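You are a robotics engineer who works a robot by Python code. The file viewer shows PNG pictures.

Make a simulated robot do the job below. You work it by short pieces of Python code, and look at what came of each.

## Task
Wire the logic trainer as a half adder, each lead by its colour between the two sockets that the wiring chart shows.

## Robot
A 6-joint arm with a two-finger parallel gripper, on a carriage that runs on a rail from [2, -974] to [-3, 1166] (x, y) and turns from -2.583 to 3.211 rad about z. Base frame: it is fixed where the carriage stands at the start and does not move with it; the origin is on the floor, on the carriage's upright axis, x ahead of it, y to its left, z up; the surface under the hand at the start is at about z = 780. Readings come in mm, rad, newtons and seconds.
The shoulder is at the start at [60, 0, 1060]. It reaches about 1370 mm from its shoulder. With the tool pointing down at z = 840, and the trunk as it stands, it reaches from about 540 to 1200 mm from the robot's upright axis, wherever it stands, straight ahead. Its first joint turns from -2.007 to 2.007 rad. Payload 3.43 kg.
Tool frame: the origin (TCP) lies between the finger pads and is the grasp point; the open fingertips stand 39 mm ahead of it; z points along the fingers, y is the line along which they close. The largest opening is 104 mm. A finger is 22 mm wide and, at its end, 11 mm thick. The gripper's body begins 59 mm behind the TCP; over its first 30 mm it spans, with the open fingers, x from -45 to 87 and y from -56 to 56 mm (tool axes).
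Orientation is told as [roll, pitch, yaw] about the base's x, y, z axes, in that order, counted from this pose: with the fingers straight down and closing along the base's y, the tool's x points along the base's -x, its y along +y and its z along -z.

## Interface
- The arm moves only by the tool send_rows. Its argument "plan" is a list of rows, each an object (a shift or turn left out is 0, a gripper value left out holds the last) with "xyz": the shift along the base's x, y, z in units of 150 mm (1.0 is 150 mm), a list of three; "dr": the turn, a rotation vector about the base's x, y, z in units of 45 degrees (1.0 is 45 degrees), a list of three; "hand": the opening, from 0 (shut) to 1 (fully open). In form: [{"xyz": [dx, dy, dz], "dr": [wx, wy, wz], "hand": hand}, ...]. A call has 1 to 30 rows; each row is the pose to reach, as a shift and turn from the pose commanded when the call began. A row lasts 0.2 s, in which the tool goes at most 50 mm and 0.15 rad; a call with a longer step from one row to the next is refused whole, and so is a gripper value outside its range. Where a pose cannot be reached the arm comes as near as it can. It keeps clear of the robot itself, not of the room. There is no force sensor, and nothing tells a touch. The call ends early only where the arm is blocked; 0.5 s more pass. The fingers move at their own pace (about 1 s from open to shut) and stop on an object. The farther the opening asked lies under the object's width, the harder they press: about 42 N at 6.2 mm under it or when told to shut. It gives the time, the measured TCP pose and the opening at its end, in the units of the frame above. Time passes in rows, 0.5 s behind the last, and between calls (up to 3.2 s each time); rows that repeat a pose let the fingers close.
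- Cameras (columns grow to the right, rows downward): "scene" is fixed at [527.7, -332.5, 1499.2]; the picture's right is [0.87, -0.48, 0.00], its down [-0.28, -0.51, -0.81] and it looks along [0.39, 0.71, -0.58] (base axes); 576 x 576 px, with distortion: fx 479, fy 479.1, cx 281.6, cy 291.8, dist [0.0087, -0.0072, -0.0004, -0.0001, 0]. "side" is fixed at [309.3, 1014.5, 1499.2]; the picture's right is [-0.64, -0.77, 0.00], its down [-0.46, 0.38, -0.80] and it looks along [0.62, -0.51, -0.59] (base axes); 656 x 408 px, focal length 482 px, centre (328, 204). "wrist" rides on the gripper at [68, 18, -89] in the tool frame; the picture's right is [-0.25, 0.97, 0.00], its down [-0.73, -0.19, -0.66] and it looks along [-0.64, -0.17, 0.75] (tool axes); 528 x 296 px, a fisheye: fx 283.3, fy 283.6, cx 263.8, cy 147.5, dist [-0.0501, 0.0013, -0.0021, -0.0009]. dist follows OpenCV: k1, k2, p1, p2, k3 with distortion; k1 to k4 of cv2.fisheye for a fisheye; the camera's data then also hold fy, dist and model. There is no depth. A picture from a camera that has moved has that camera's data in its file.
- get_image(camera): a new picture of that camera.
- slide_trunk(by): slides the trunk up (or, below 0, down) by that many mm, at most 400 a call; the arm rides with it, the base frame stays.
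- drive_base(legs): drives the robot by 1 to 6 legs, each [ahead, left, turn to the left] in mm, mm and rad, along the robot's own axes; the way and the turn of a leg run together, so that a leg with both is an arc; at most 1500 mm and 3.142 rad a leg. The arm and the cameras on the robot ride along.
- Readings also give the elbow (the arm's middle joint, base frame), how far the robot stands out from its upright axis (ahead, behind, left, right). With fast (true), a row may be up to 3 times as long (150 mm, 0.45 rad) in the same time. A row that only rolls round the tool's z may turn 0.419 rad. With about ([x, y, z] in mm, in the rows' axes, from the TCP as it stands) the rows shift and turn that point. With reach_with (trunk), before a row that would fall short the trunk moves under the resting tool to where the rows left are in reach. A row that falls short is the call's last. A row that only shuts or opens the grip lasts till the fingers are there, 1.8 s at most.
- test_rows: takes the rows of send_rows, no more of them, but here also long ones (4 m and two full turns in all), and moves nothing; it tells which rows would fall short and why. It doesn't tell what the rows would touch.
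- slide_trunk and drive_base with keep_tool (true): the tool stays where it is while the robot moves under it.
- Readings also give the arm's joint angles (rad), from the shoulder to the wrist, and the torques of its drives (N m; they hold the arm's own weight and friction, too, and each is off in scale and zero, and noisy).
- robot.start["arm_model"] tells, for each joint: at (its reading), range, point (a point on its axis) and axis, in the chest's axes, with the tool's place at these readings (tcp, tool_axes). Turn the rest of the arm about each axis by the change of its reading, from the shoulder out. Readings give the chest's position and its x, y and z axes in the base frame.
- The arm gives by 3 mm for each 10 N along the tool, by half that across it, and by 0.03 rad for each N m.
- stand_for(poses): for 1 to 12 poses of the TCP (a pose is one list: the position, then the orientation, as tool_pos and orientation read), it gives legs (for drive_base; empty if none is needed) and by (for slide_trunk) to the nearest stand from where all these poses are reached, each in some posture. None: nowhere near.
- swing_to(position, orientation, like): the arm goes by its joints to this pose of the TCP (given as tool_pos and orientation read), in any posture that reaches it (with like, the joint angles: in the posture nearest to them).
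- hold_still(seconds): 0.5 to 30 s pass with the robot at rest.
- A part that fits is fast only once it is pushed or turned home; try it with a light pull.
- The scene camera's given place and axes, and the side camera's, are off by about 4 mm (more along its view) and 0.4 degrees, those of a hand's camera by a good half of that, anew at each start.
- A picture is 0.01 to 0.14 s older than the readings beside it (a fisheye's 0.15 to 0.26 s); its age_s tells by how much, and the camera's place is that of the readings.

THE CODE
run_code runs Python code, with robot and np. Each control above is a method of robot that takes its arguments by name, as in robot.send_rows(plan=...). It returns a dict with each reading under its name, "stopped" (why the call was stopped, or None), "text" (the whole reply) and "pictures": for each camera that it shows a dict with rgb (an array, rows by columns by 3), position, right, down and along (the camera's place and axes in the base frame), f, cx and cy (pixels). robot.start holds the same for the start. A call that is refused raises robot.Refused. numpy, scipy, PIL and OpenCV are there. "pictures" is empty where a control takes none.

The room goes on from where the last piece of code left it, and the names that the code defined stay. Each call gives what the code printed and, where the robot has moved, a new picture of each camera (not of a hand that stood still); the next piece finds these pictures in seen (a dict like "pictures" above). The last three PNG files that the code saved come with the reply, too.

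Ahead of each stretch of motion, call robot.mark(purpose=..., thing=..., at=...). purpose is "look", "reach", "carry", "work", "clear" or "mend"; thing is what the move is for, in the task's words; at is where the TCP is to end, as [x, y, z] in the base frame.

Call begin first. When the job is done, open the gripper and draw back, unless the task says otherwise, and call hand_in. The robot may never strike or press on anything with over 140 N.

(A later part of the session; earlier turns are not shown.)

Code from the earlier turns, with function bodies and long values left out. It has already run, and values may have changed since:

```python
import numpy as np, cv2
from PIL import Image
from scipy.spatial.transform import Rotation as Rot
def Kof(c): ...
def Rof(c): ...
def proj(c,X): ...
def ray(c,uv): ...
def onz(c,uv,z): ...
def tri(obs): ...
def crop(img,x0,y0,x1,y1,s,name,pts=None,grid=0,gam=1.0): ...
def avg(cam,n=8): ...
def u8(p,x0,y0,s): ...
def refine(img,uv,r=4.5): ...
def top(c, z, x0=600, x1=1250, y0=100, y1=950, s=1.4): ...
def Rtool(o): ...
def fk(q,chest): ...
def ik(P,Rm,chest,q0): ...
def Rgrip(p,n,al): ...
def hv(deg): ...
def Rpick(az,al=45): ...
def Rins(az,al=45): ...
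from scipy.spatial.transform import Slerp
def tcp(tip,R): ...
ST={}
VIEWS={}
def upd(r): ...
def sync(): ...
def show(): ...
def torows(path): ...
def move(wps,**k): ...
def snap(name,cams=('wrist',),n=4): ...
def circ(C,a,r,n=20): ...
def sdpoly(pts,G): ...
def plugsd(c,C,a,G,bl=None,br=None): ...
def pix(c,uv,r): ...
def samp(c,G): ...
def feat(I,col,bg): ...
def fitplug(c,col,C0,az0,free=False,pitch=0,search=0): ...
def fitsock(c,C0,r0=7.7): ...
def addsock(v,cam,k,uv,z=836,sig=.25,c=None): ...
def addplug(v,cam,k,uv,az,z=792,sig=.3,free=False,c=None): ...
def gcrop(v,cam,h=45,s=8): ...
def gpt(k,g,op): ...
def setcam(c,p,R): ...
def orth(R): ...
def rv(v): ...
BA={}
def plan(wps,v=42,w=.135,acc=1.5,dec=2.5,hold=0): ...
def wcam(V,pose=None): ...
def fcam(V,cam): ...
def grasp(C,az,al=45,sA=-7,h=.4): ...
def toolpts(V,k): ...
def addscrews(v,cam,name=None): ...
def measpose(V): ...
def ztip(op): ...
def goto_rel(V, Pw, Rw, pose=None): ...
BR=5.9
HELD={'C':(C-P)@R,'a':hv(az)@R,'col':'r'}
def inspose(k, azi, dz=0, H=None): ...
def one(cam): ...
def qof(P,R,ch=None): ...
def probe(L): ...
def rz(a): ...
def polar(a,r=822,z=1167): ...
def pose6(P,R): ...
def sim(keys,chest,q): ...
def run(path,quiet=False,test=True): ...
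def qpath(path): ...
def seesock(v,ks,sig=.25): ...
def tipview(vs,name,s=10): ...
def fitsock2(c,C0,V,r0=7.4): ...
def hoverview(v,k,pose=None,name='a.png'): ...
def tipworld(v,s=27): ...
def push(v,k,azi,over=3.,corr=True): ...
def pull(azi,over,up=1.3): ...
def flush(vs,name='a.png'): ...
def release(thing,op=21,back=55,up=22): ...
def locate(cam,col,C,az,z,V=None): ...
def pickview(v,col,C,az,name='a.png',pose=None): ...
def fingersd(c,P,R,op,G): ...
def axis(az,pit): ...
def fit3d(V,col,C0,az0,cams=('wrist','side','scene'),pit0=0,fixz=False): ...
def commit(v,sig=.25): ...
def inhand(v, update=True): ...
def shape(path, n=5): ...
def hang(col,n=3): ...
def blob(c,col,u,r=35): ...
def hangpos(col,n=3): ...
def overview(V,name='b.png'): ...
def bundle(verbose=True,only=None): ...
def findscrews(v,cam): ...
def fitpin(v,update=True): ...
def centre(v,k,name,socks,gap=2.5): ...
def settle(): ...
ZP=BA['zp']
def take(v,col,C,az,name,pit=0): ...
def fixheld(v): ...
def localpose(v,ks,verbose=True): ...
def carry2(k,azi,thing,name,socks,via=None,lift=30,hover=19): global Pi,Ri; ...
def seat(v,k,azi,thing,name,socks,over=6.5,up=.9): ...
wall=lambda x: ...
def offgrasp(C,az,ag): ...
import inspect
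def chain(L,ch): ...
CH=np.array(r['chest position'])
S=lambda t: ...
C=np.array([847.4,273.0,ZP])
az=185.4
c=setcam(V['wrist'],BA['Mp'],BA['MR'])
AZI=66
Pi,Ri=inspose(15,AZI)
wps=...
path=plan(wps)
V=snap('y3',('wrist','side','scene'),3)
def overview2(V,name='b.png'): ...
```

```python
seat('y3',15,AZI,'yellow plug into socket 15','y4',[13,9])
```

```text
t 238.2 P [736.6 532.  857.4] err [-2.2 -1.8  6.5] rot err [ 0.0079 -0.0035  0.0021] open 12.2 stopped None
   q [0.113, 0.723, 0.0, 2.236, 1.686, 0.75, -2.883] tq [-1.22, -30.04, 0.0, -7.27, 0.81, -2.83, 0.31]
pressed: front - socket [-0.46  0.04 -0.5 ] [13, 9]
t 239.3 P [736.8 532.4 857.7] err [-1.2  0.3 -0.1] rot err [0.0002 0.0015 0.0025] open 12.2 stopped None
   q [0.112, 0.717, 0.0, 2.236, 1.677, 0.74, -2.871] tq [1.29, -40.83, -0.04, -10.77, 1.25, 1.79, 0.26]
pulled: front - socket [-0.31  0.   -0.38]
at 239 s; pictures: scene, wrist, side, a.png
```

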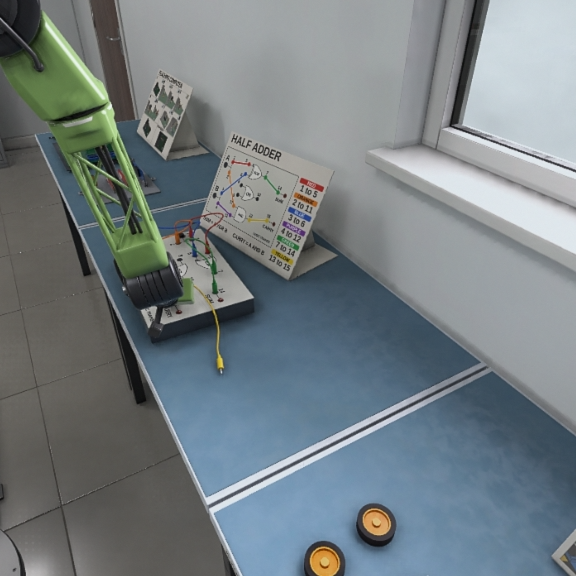

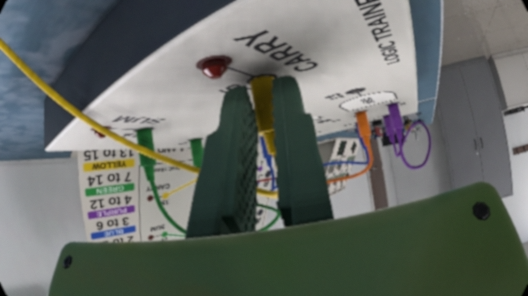

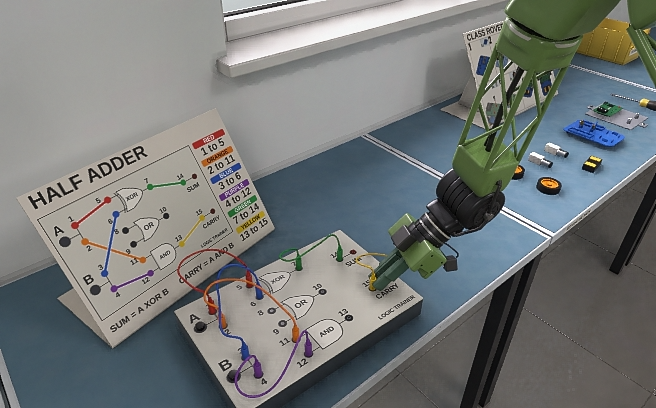

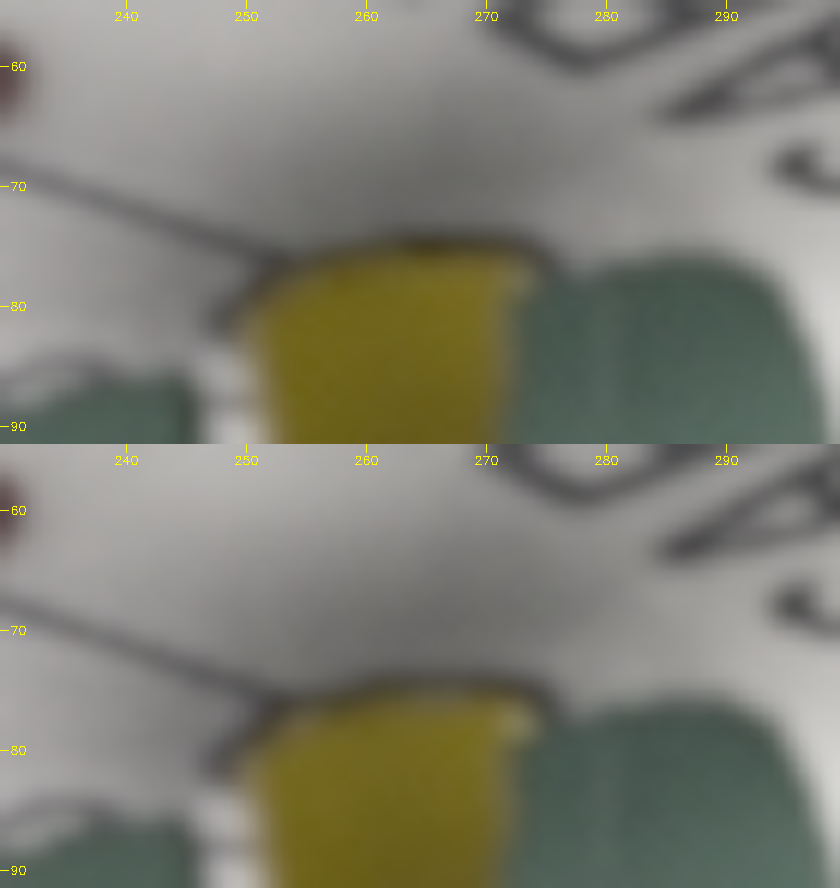

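```python
V=snap('y4c',('side','scene'),3); cc=fcam(V,'scene')
C0=np.array(onz(cc,[221,362],ZP)).reshape(-1); print(C0)
C,az,_=locate('scene','y',C0,262,ZP,V)
pts=[C+hv(az)*s for s in(27,13,-13)]
u=proj(cc,C)[0].astype(int)
Image.fromarray(np.hstack([crop(cc['rgb'],u[0]-20,u[1]-25,u[0]+20,u[1]+20,20,None,pts=proj(cc,pts),grid=10,gam=.8),crop(cc['rgb'],140,270,260,390,7.5,None)[:900]])).save('a.png') if False else None
Image.fromarray(crop(cc['rgb'],u[0]-50,u[1]-85,u[0]+30,u[1]+20,9,None,pts=proj(cc,pts),grid=10,gam=.8)).save('a.png')
Pg,Rg=grasp(C,az); print(Pg,qof(Pg,Rg))
```

```text
[777.65724871 362.9955728  786.29491152]
scene [774.3 363.2 786.3] 251.4 [1.25 0.22 0.   0.05]
[779.28495281 377.83996569 804.27085665] [-0.07  0.88  1.89  2.23 -0.97 -3.55]
at 239 s; pictures: a.png
```

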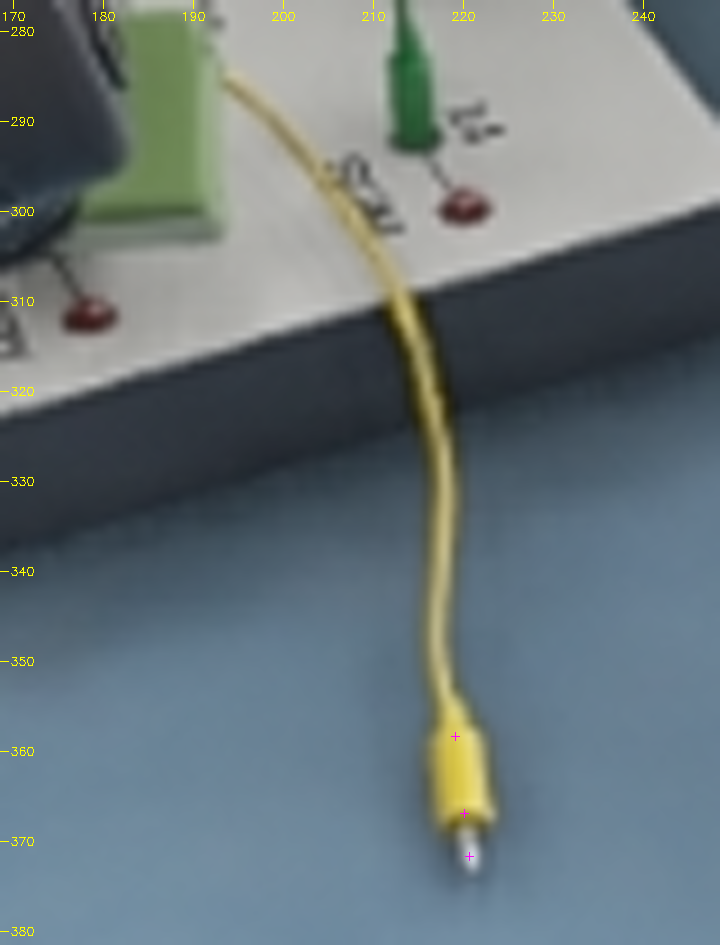

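```python
release('yellow plug in socket 15')
V=snap('y4d',('side','scene'),4); V['pose']=(ST['P'],ST['R']); cs,cc=fcam(V,'side'),fcam(V,'scene')
ims=[]
for d in (cs,cc):
    u=proj(d,C)[0].astype(int); ims.append(crop(d['rgb'],u[0]-60,u[1]-50,u[0]+25,u[1]+35,10,None,pts=proj(d,pts),grid=10,gam=.8))
Image.fromarray(np.hstack(ims)).save('a.png')
try: fit3d(V,'y',C,az,('side','scene'))
except Exception as e: print(e)
```

```text
t 241.0 P [723.6 496.4 918. ] err [ 1.4 -0.3 -0.8] rot err [-0.0016  0.0023  0.0025] open 20.3 stopped None
   q [0.173, 0.618, 0.0, 2.238, 1.511, 0.75, -2.726] tq [-1.4, -36.82, -0.16, -9.36, 0.81, 1.47, 0.25]
fit3d ('side', 'scene') [773.38 360.85 788.81] az 252.0 pitch -9.1 [ 1.05  0.41  1.33 -0.12]
at 241 s; pictures: scene, wrist, side, a.png
```

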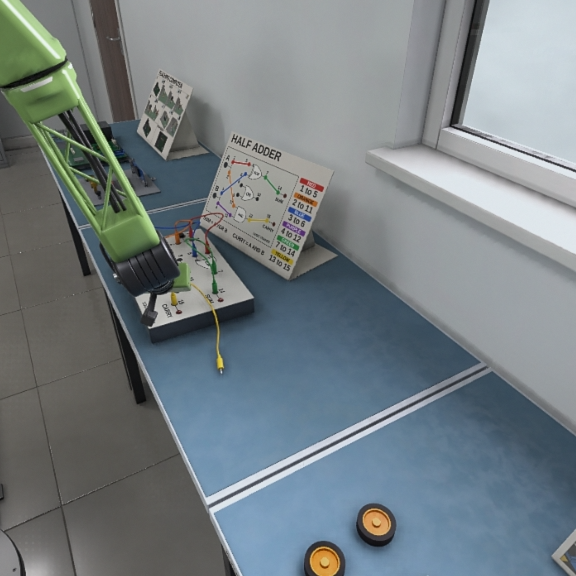

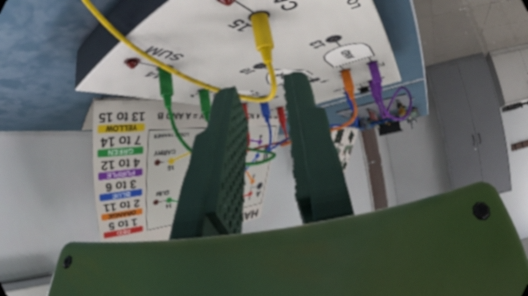

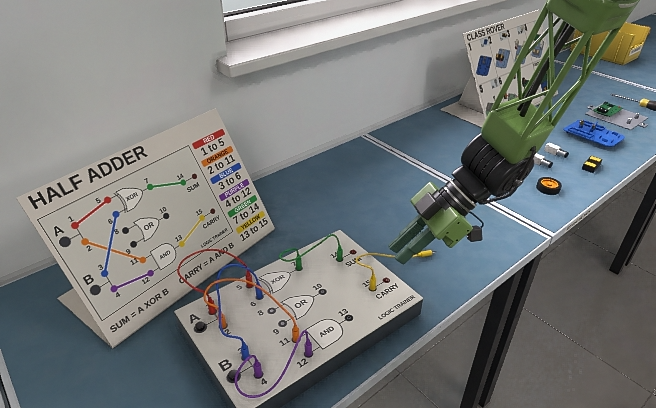

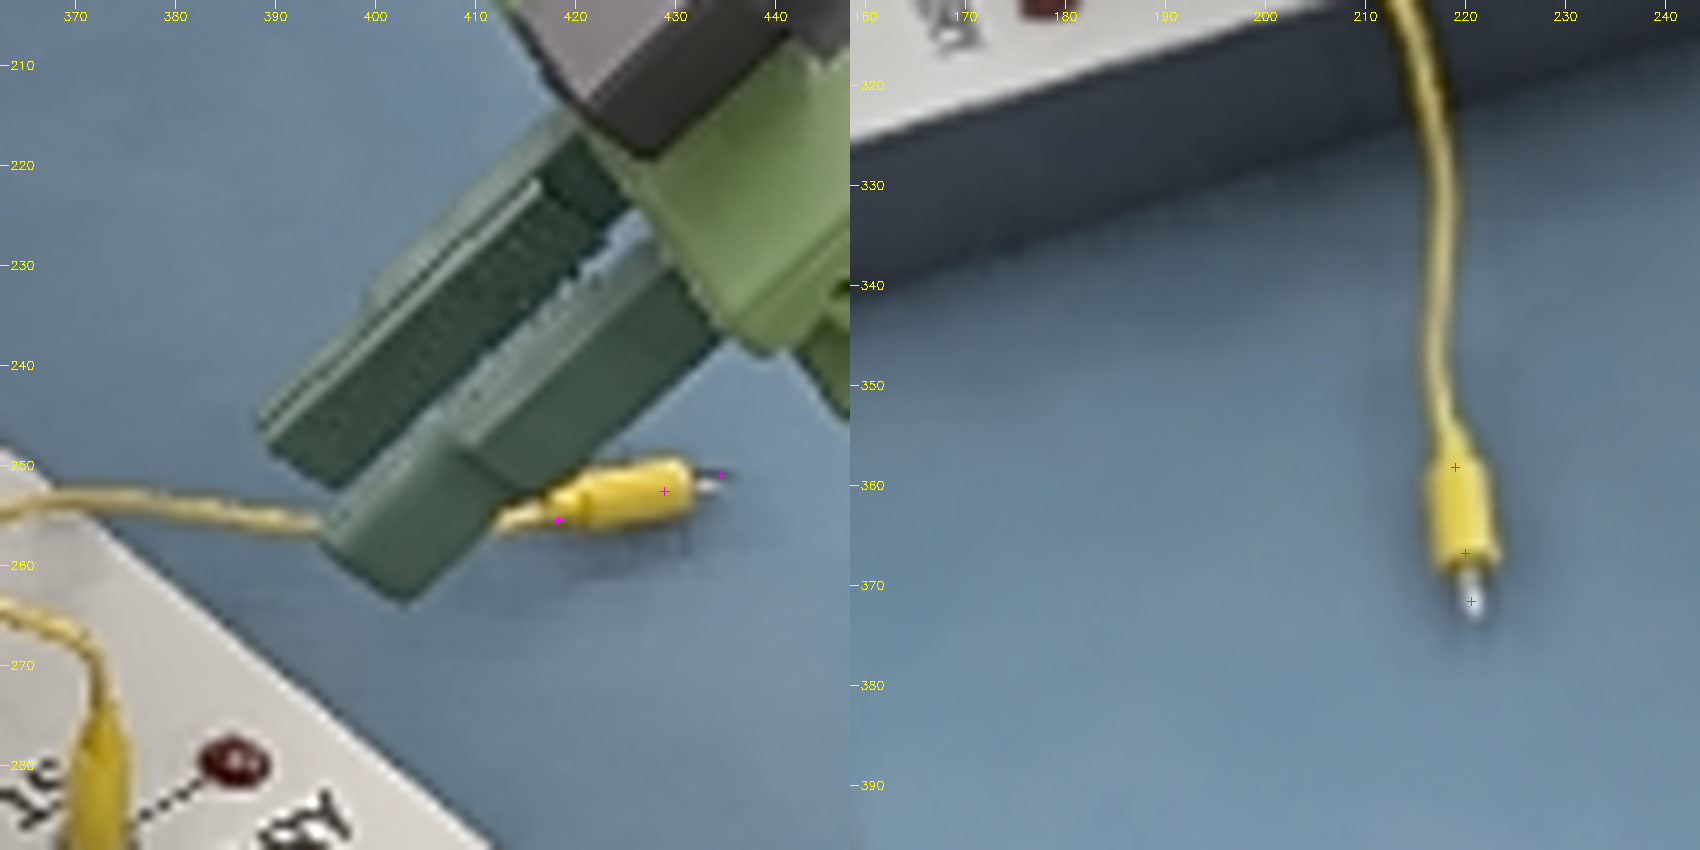

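```python
def yel(c):
    I=c['rgb'].astype(float); return np.clip((I[...,0]+I[...,1])/2-I[...,2],-50,255)
from scipy.ndimage import map_coordinates
Ys,Yc=yel(cs),yel(cc)
cord=[]
for row in range(352,288,-5):
    seg=Yc[row,192:226]; j=np.argmax(seg); lo,hi=max(j-2,0),j+3; w=np.clip(seg[lo:hi]-np.median(seg),0,None); col=192+(np.arange(lo,lo+len(w))*w).sum()/w.sum()
    zs=np.arange(784,900,.5); Xs=np.array([np.array(onz(cc,[col,row],z)).reshape(-1) for z in zs]); U=proj(cs,Xs)
    sc=map_coordinates(Ys,[U[:,1],U[:,0]],order=1); i=np.argmax(sc); X=Xs[i]; cord.append(X)
    d=X-np.array([773.4,360.9,780]); print(row,np.round(X),'score',round(sc[i]),'offset %.0f lateral %.0f height %.0f'%(-d@hv(252)-7,d@hv(342),d[2]))
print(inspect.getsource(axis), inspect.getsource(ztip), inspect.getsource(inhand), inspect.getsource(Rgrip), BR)
```

```text
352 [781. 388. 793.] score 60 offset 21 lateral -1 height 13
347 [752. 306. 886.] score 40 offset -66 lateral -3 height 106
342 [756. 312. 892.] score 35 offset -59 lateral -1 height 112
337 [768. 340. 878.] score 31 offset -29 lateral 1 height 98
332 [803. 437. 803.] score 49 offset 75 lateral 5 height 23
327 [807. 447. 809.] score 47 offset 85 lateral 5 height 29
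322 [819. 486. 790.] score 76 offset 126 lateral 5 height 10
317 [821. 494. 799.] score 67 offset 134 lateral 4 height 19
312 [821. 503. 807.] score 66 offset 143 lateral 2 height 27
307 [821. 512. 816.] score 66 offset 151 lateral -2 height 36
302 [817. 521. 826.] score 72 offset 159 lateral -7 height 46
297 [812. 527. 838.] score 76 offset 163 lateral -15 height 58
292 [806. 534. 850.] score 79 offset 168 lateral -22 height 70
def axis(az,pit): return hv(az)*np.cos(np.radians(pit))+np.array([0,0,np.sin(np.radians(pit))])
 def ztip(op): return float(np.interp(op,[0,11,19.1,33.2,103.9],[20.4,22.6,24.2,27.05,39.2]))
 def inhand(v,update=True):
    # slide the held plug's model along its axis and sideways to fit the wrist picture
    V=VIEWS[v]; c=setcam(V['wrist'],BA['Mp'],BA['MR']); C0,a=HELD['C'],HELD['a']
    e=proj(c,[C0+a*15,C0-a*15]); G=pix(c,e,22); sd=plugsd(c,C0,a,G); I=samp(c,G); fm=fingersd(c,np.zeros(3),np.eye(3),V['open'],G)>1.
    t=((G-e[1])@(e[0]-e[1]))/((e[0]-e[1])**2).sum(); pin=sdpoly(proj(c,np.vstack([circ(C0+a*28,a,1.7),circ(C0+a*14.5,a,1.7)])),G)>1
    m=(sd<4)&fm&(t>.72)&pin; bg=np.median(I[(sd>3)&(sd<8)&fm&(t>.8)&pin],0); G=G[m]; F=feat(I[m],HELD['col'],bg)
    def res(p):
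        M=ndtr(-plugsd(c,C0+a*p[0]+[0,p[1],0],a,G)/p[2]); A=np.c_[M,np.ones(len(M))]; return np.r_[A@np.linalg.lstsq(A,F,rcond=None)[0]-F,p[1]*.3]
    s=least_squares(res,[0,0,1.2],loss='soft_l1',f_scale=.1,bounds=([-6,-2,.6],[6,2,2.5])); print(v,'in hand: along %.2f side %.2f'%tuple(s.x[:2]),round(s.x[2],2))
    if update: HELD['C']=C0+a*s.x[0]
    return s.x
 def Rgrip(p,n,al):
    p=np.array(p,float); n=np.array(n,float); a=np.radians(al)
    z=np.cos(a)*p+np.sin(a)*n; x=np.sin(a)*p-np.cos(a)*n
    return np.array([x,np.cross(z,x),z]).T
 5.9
at 241 s; pictures: none, as the robot has not moved
```

```python
def grasp3(C,az,pit,sA=-7,h=.4):
    a=axis(az,pit); n=axis(az,pit-90); R=Rgrip(a,n,45); A=np.array(C)+a*sA+n*(BR-h); return A-R@[-10.6,0,ztip(11)],R
C=np.array([773.4,360.9,788.7]); az=252.; pit=-10.
Pg,Rg=grasp3(C,az,pit); print(Pg)
robot.mark(purpose='reach',thing='yellow lead, loose plug',at=Pg.tolist())
sl=Slerp([0,1],Rot.from_matrix([ST['cR'],Rg])); S=lambda t: sl(t).as_matrix()
path=plan([((748,425,905),S(.5),20/104),(Pg+[-3,3,52],S(.93),20/104),(Pg+[0,0,29],Rg,20/104,18)],acc=1); qpath(path); run(path); settle()
V=snap('y5',('wrist','side','scene'),4); localpose('y5',[])
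C,az,pit=fit3d(V,'y',C,az,('wrist','scene'),pit)
c=wcam(V,V['pose']); pts=[C+axis(az,pit)*s for s in(27,13,-13)]; ims=[crop(c['rgb'],205,40,325,190,6,None,pts=proj(c,pts),grid=10,gam=.8)]
for cam in('side','scene'):
    d=fcam(V,cam); u=proj(d,C)[0].astype(int); ims.append(crop(d['rgb'],u[0]-18,u[1]-40,u[0]+18,u[1]+20,15,None,pts=proj(d,pts),grid=10,gam=.8))
Image.fromarray(np.hstack(ims)).save('a.png'); overview2(V)
```

```text
[777.14792344 372.43492228 809.09184103]
rows 13 max dq [0.02 0.04 0.03 0.33 0.1  0.31] min [-0.03  0.59  1.92 -0.81  0.42 -2.73] max [ 0.17  0.8   2.24  1.51  0.84 -0.54]
t 244.2 P [777.2 370.9 839.2] err [ 0.1 -1.5  1.1] rot err [ 0.0037  0.0022 -0.0059] open 20.3 stopped None
   q [-0.033, 0.794, 0.0, 1.923, -0.803, 0.841, -0.55] tq [-1.85, -43.73, 0.3, -11.69, 0.16, 0.88, 0.41]

  used [] 3 pose corr [ 0.85  0.39  0.11 -0.06  0.27 -0.22] res [0.5, 0.1, 0.7, 0.2, -0.0, 0.2]
fit3d ('wrist', 'scene') [772.34 359.38 790.03] az 252.1 pitch -12.6 [ 1.31 -0.04  1.37 -0.33]
at 245 s; pictures: scene, wrist, side, a.png, b.png
```

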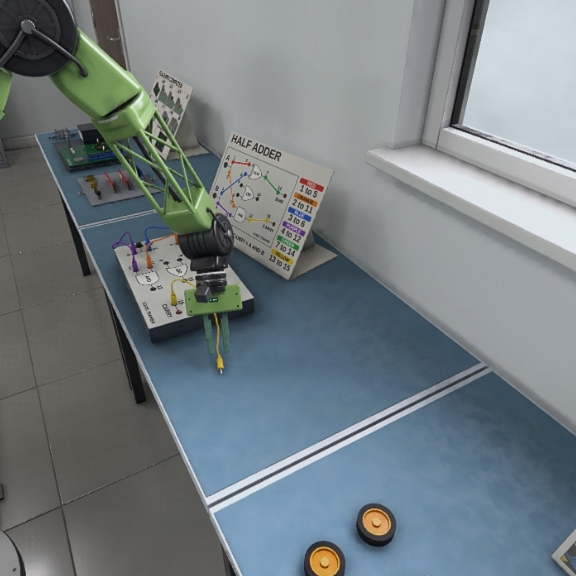

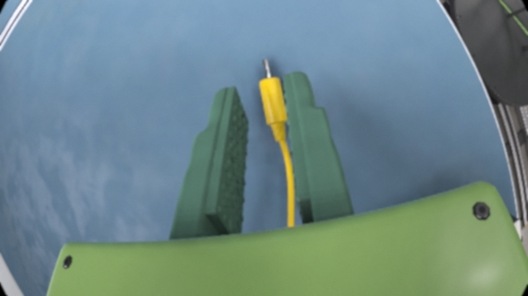

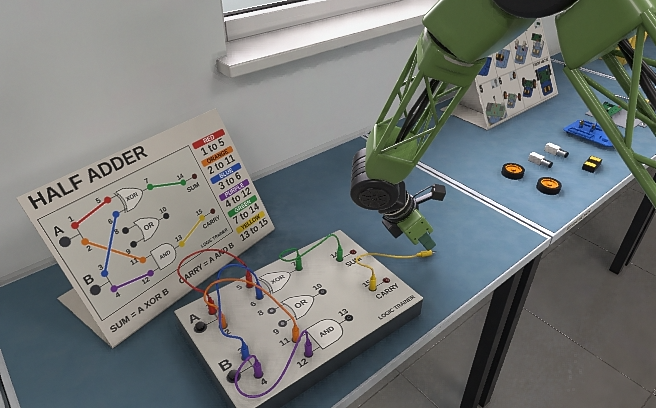

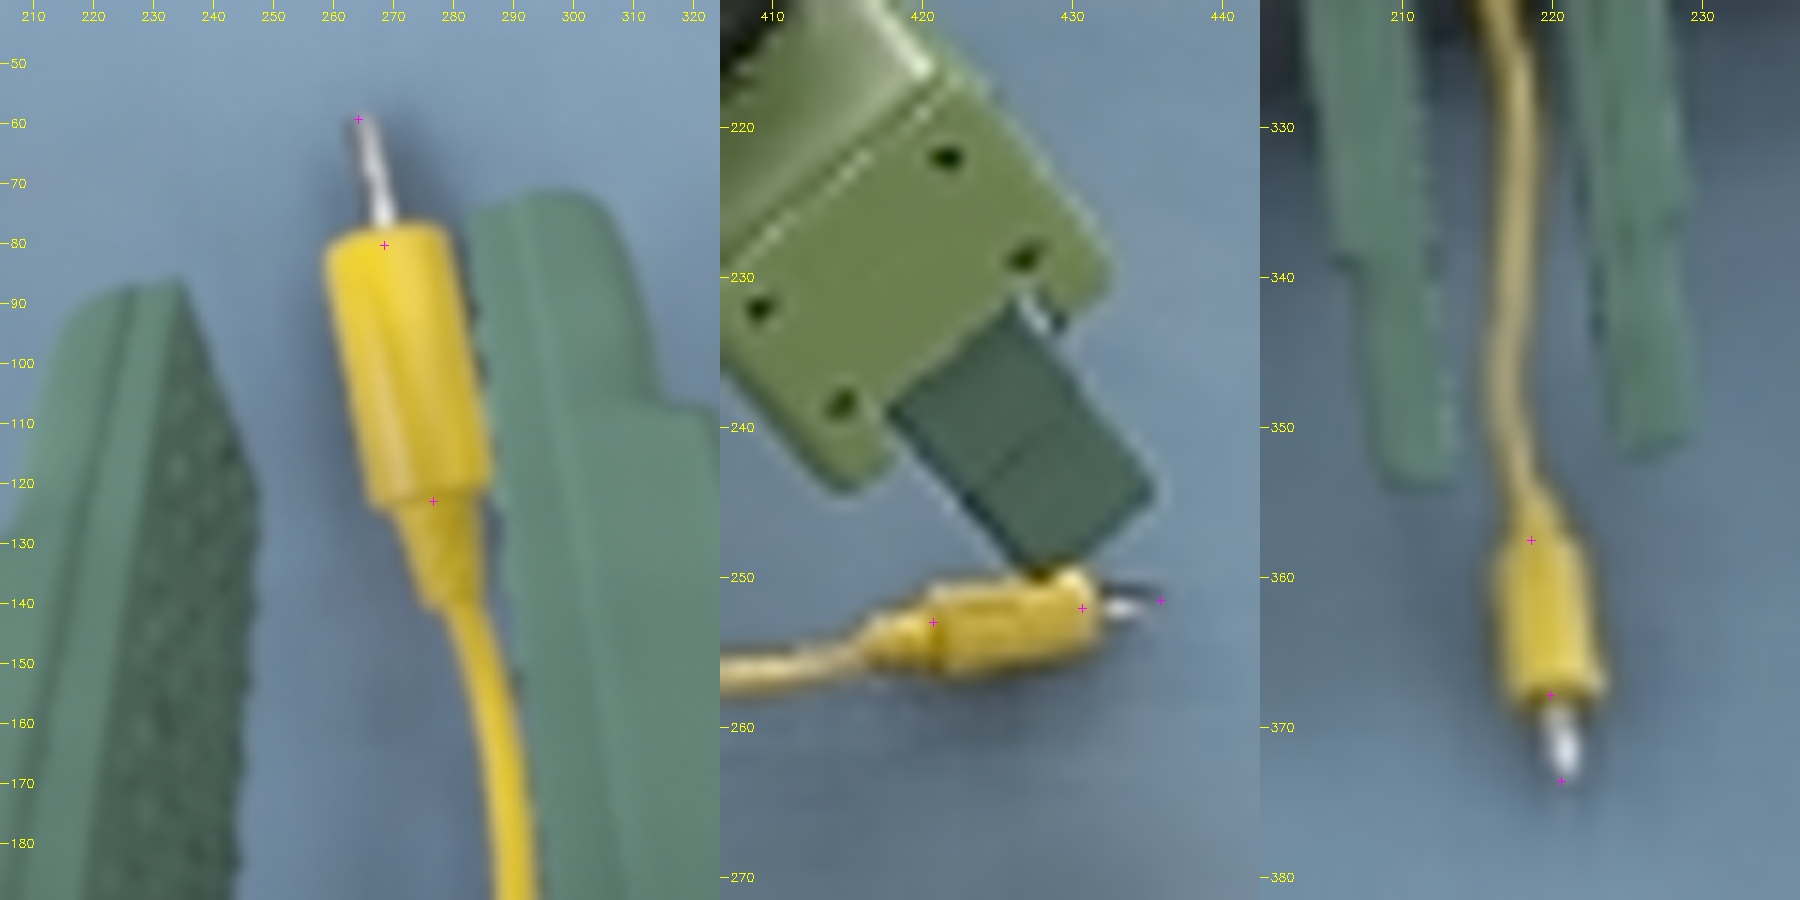

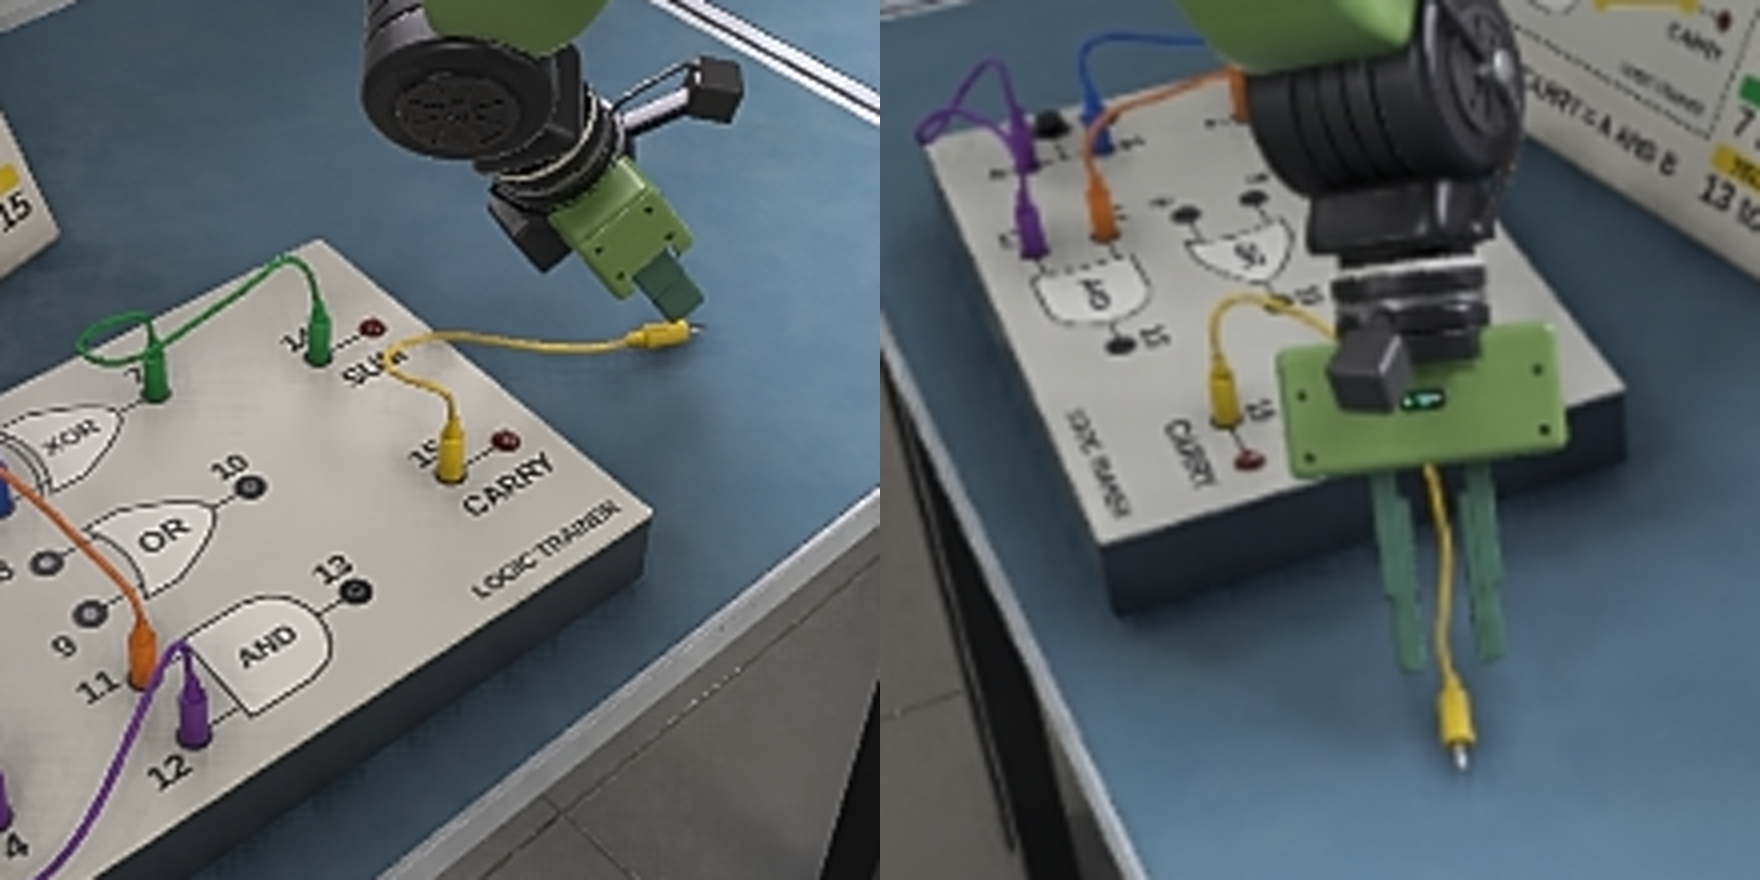

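```python
r3=fit3d(V,'y',C,az,('wrist','side','scene'),pit)
r2=fit3d(V,'y',C,az,('side','scene'),pit)
r1=fit3d(V,'y',C,az,('wrist','side'),pit)
for r_ in (r3,r2,r1): print('front edge low point',round(r_[0][2]+13*np.sin(np.radians(r_[2]))-BR*np.cos(np.radians(r_[2])),2),'table',round(ZP-BR,2))
```

```text
fit3d ('wrist', 'side', 'scene') [772.46 359.23 788.22] az 251.7 pitch -9.4 [ 1.27  0.05  1.03 -0.15  1.53 -0.71]
fit3d ('side', 'scene') [773.26 360.43 788.22] az 251.5 pitch -5.3 [ 1.03  0.04  1.37 -0.21]
fit3d ('wrist', 'side') [772.47 359.2  787.85] az 251.9 pitch -10.8 [ 1.28  0.07  1.01 -0.17]
front edge low point 780.27 table 780.39
front edge low point 781.14 table 780.39
front edge low point 779.61 table 780.39
at 245 s; pictures: none, as the robot has not moved
```

```python
def take3(v,col,C,az,pit,name):
    V=VIEWS[v]; pose=V.get('pose') or measpose(V)
    Pg,Rg=grasp3(C,az,pit); Pc,Rc=goto_rel(V,Pg,Rg,pose); P0=ST['cP']; print('shift',np.round(Pc-P0,1))
    d=P0[2]-Pc[2]
    run(plan([(Pc+[0,0,min(14,d*.5)],Rc,None,14),(Pc,Rc,None,9)],acc=1,dec=2)+[(Pc,Rc,0.)]*2)
    V2=snap(name,('wrist','side','scene'),3); P,R=measpose(V2); n=axis(az,pit-90)
    HELD.clear(); HELD.update({'C':(C-Pg)@Rg,'a':axis(az,pit)@R,'col':col,'n':n@R})
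    dz=P[2]+(pose[0][2]-measpose(V)[0][2])*.5-Pg[2]; HELD['C']=HELD['C']+HELD['n']*dz*.6; HELD['C'][1]=0; HELD['a'][1]=0; HELD['a']/=np.linalg.norm(HELD['a'])
    print('dz',round(dz,2),np.round(HELD['C'],2),np.round(HELD['a'],3))
    assert 10<ST['open']<13
C=np.array([772.46,359.2,788.3]); az=251.8; pit=-9.7
take3('y5','y',C,az,pit,'y6'); fixheld('y6'); print(HELD)
V=VIEWS['y6']; localpose('y6',[]); P,R=V['pose']; c=setcam(V['wrist'],BA['Mp'],BA['MR']); loc=[HELD['C']+HELD['a']*s for s in(27,13,-13,-25)]
ims=[crop(c['rgb'],215,35,315,163,7,None,pts=proj(c,loc),grid=10,gam=.8)]
for cam in('side','scene'):
    d=fcam(V,cam); W=[P+R@p for p in loc]; u=proj(d,W[1])[0].astype(int); ims.append(crop(d['rgb'],u[0]-22,u[1]-36,u[0]+14,u[1]+20,16,None,pts=proj(d,W),grid=10,gam=.8))
Image.fromarray(np.hstack(ims)).save('a.png')
```

```text
shift [ -1.1  -1.1 -30.5]
t 246.6 P [776.4 372.2 808.2] err [0.3 0.9 0.6] rot err [ 0.0015 -0.0027 -0.0041] open 11.9 stopped None
   q [-0.035, 0.834, 0.0, 1.93, -0.848, 0.815, -0.49] tq [-1.21, -44.41, -0.22, -10.48, 0.24, 1.1, 0.37]
dz -0.41 [-1.59  0.   23.49] [0.706 0.    0.708]
y6 in hand: along 0.06 side 0.59 1.42
{'C': array([-1.33126643,  0.4       , 23.74654521]), 'a': array([0.70598562, 0.        , 0.70822616]), 'col': 'y', 'n': array([-0.70822163,  0.00454794,  0.70597552])}

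  used [] 1 pose corr [ 0.31 -0.52  0.41  0.33  0.2   0.  ] res [-0.3, 1.3]
at 247 s; pictures: scene, wrist, side, a.png
```

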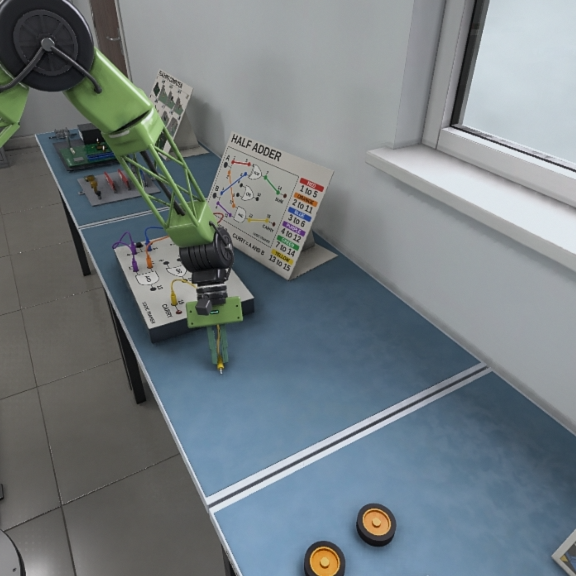

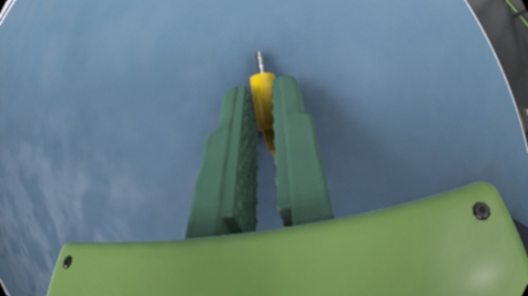

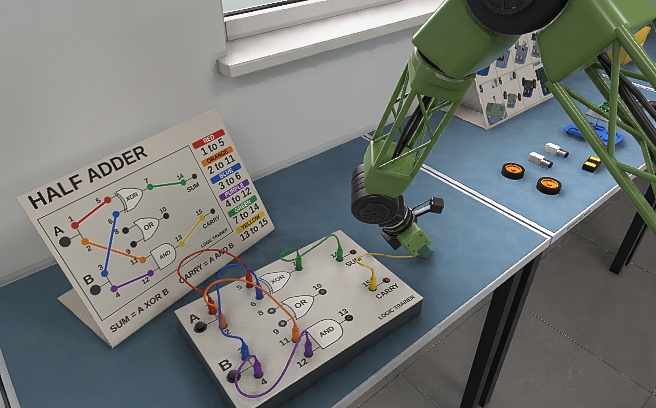

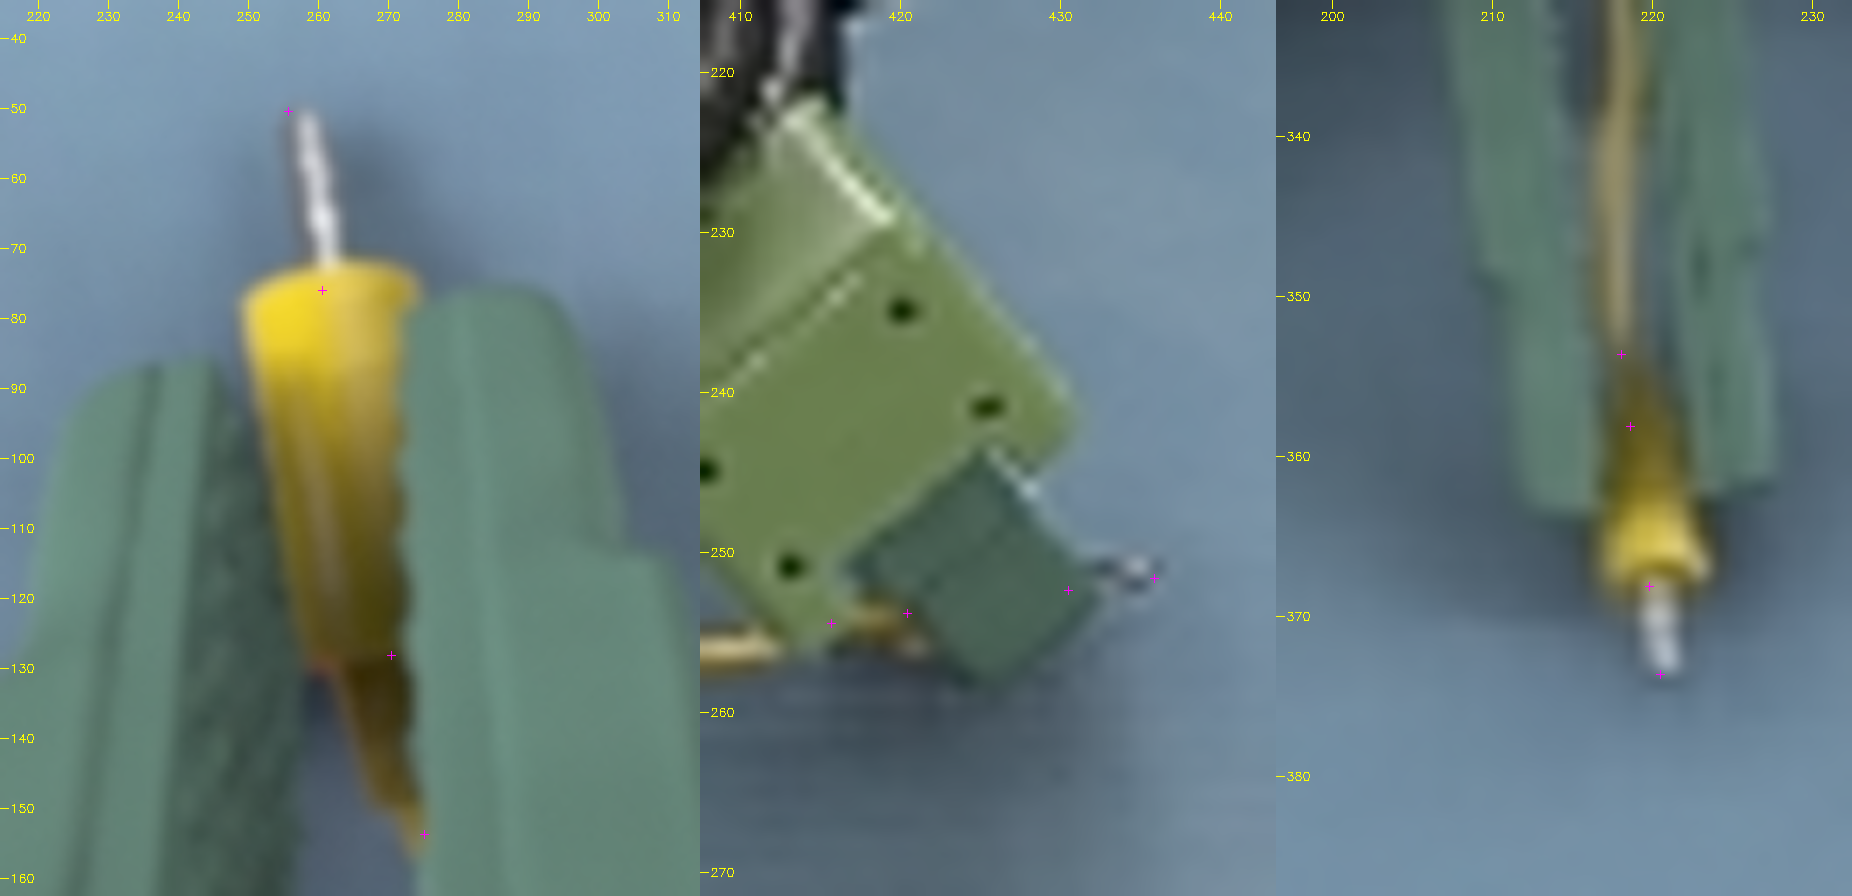

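```python
AZI=68
Pi,Ri=inspose(13,AZI); chain([('now',ST['cP'],ST['cR']),('hover',Pi+[0,0,19],Ri),('press',Pi+[0,0,-7],Ri)],CH)
carry2(13,AZI,'yellow lead, second plug to socket 13','y7',[13,9,8,10],via=[((750,420,905),.3),((712,525,945),.68)],lift=35)
```

```text
now [-0.03  0.84  1.93 -0.85  0.82 -0.49] 0.0
   hover [-0.01  0.68  2.28  1.78  0.73 -2.89] 0.0
   press [-0.01  0.72  2.29  1.83  0.74 -2.96] 0.0
rows 15 max dq [0.02 0.07 0.04 0.34 0.13 0.31] min [-0.04  0.52  1.93 -0.85  0.43 -2.89] max [ 0.01  0.83  2.28  1.78  0.82 -0.49]
t 250.2 P [711.1 612.9 878.8] err [-1.6 -0.7  0.7] rot err [-0.0019  0.      0.0015] open 11.9 stopped None
   q [-0.016, 0.674, 0.0, 2.285, 1.777, 0.728, -2.885] tq [-0.94, -37.7, -0.22, -7.7, 0.63, 1.29, 0.28]
y7 pin: along -0.11 side 0.16 rms 0.054
  sock 13 [-0.27 -0.04] [0.05 1.06 0.03];numpy/_core/_methods.py:222: RuntimeWarning: Degrees of freedom <= 0 for slice
  ret = _var(a, axis=axis, dtype=dtype, out=out, ddof=ddof,
numpy/_core/_methods.py:180: RuntimeWarning: invalid value encountered in divide
  arrmean = um.true_divide(arrmean, div, out=arrmean,
numpy/_core/_methods.py:214: RuntimeWarning: invalid value encountered in scalar divide
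  ret = ret.dtype.type(ret / rcount)
  sock 9 [-5.53  2.01] [ 0.  1. nan];  sock 8 [24.13 14.71] [1.   2.   0.08];  sock 10 [0.55 0.16] [-0.13  0.99  0.04];
  used [13, 9, 10] 2 pose corr [ 0.4   0.13 -0.06  0.87  0.16 -1.6 ] res [0.5, -0.4, -12.9, 2.8, 1.3, -1.0, 0.1, 0.2, -0.0, 0.5]
tip - socket [-0.87 -0.01  5.9 ] front z 19.9 axis [-0.001 -0.002 -1.   ]
at 251 s; pictures: scene, wrist, side, a.png, b.png
```

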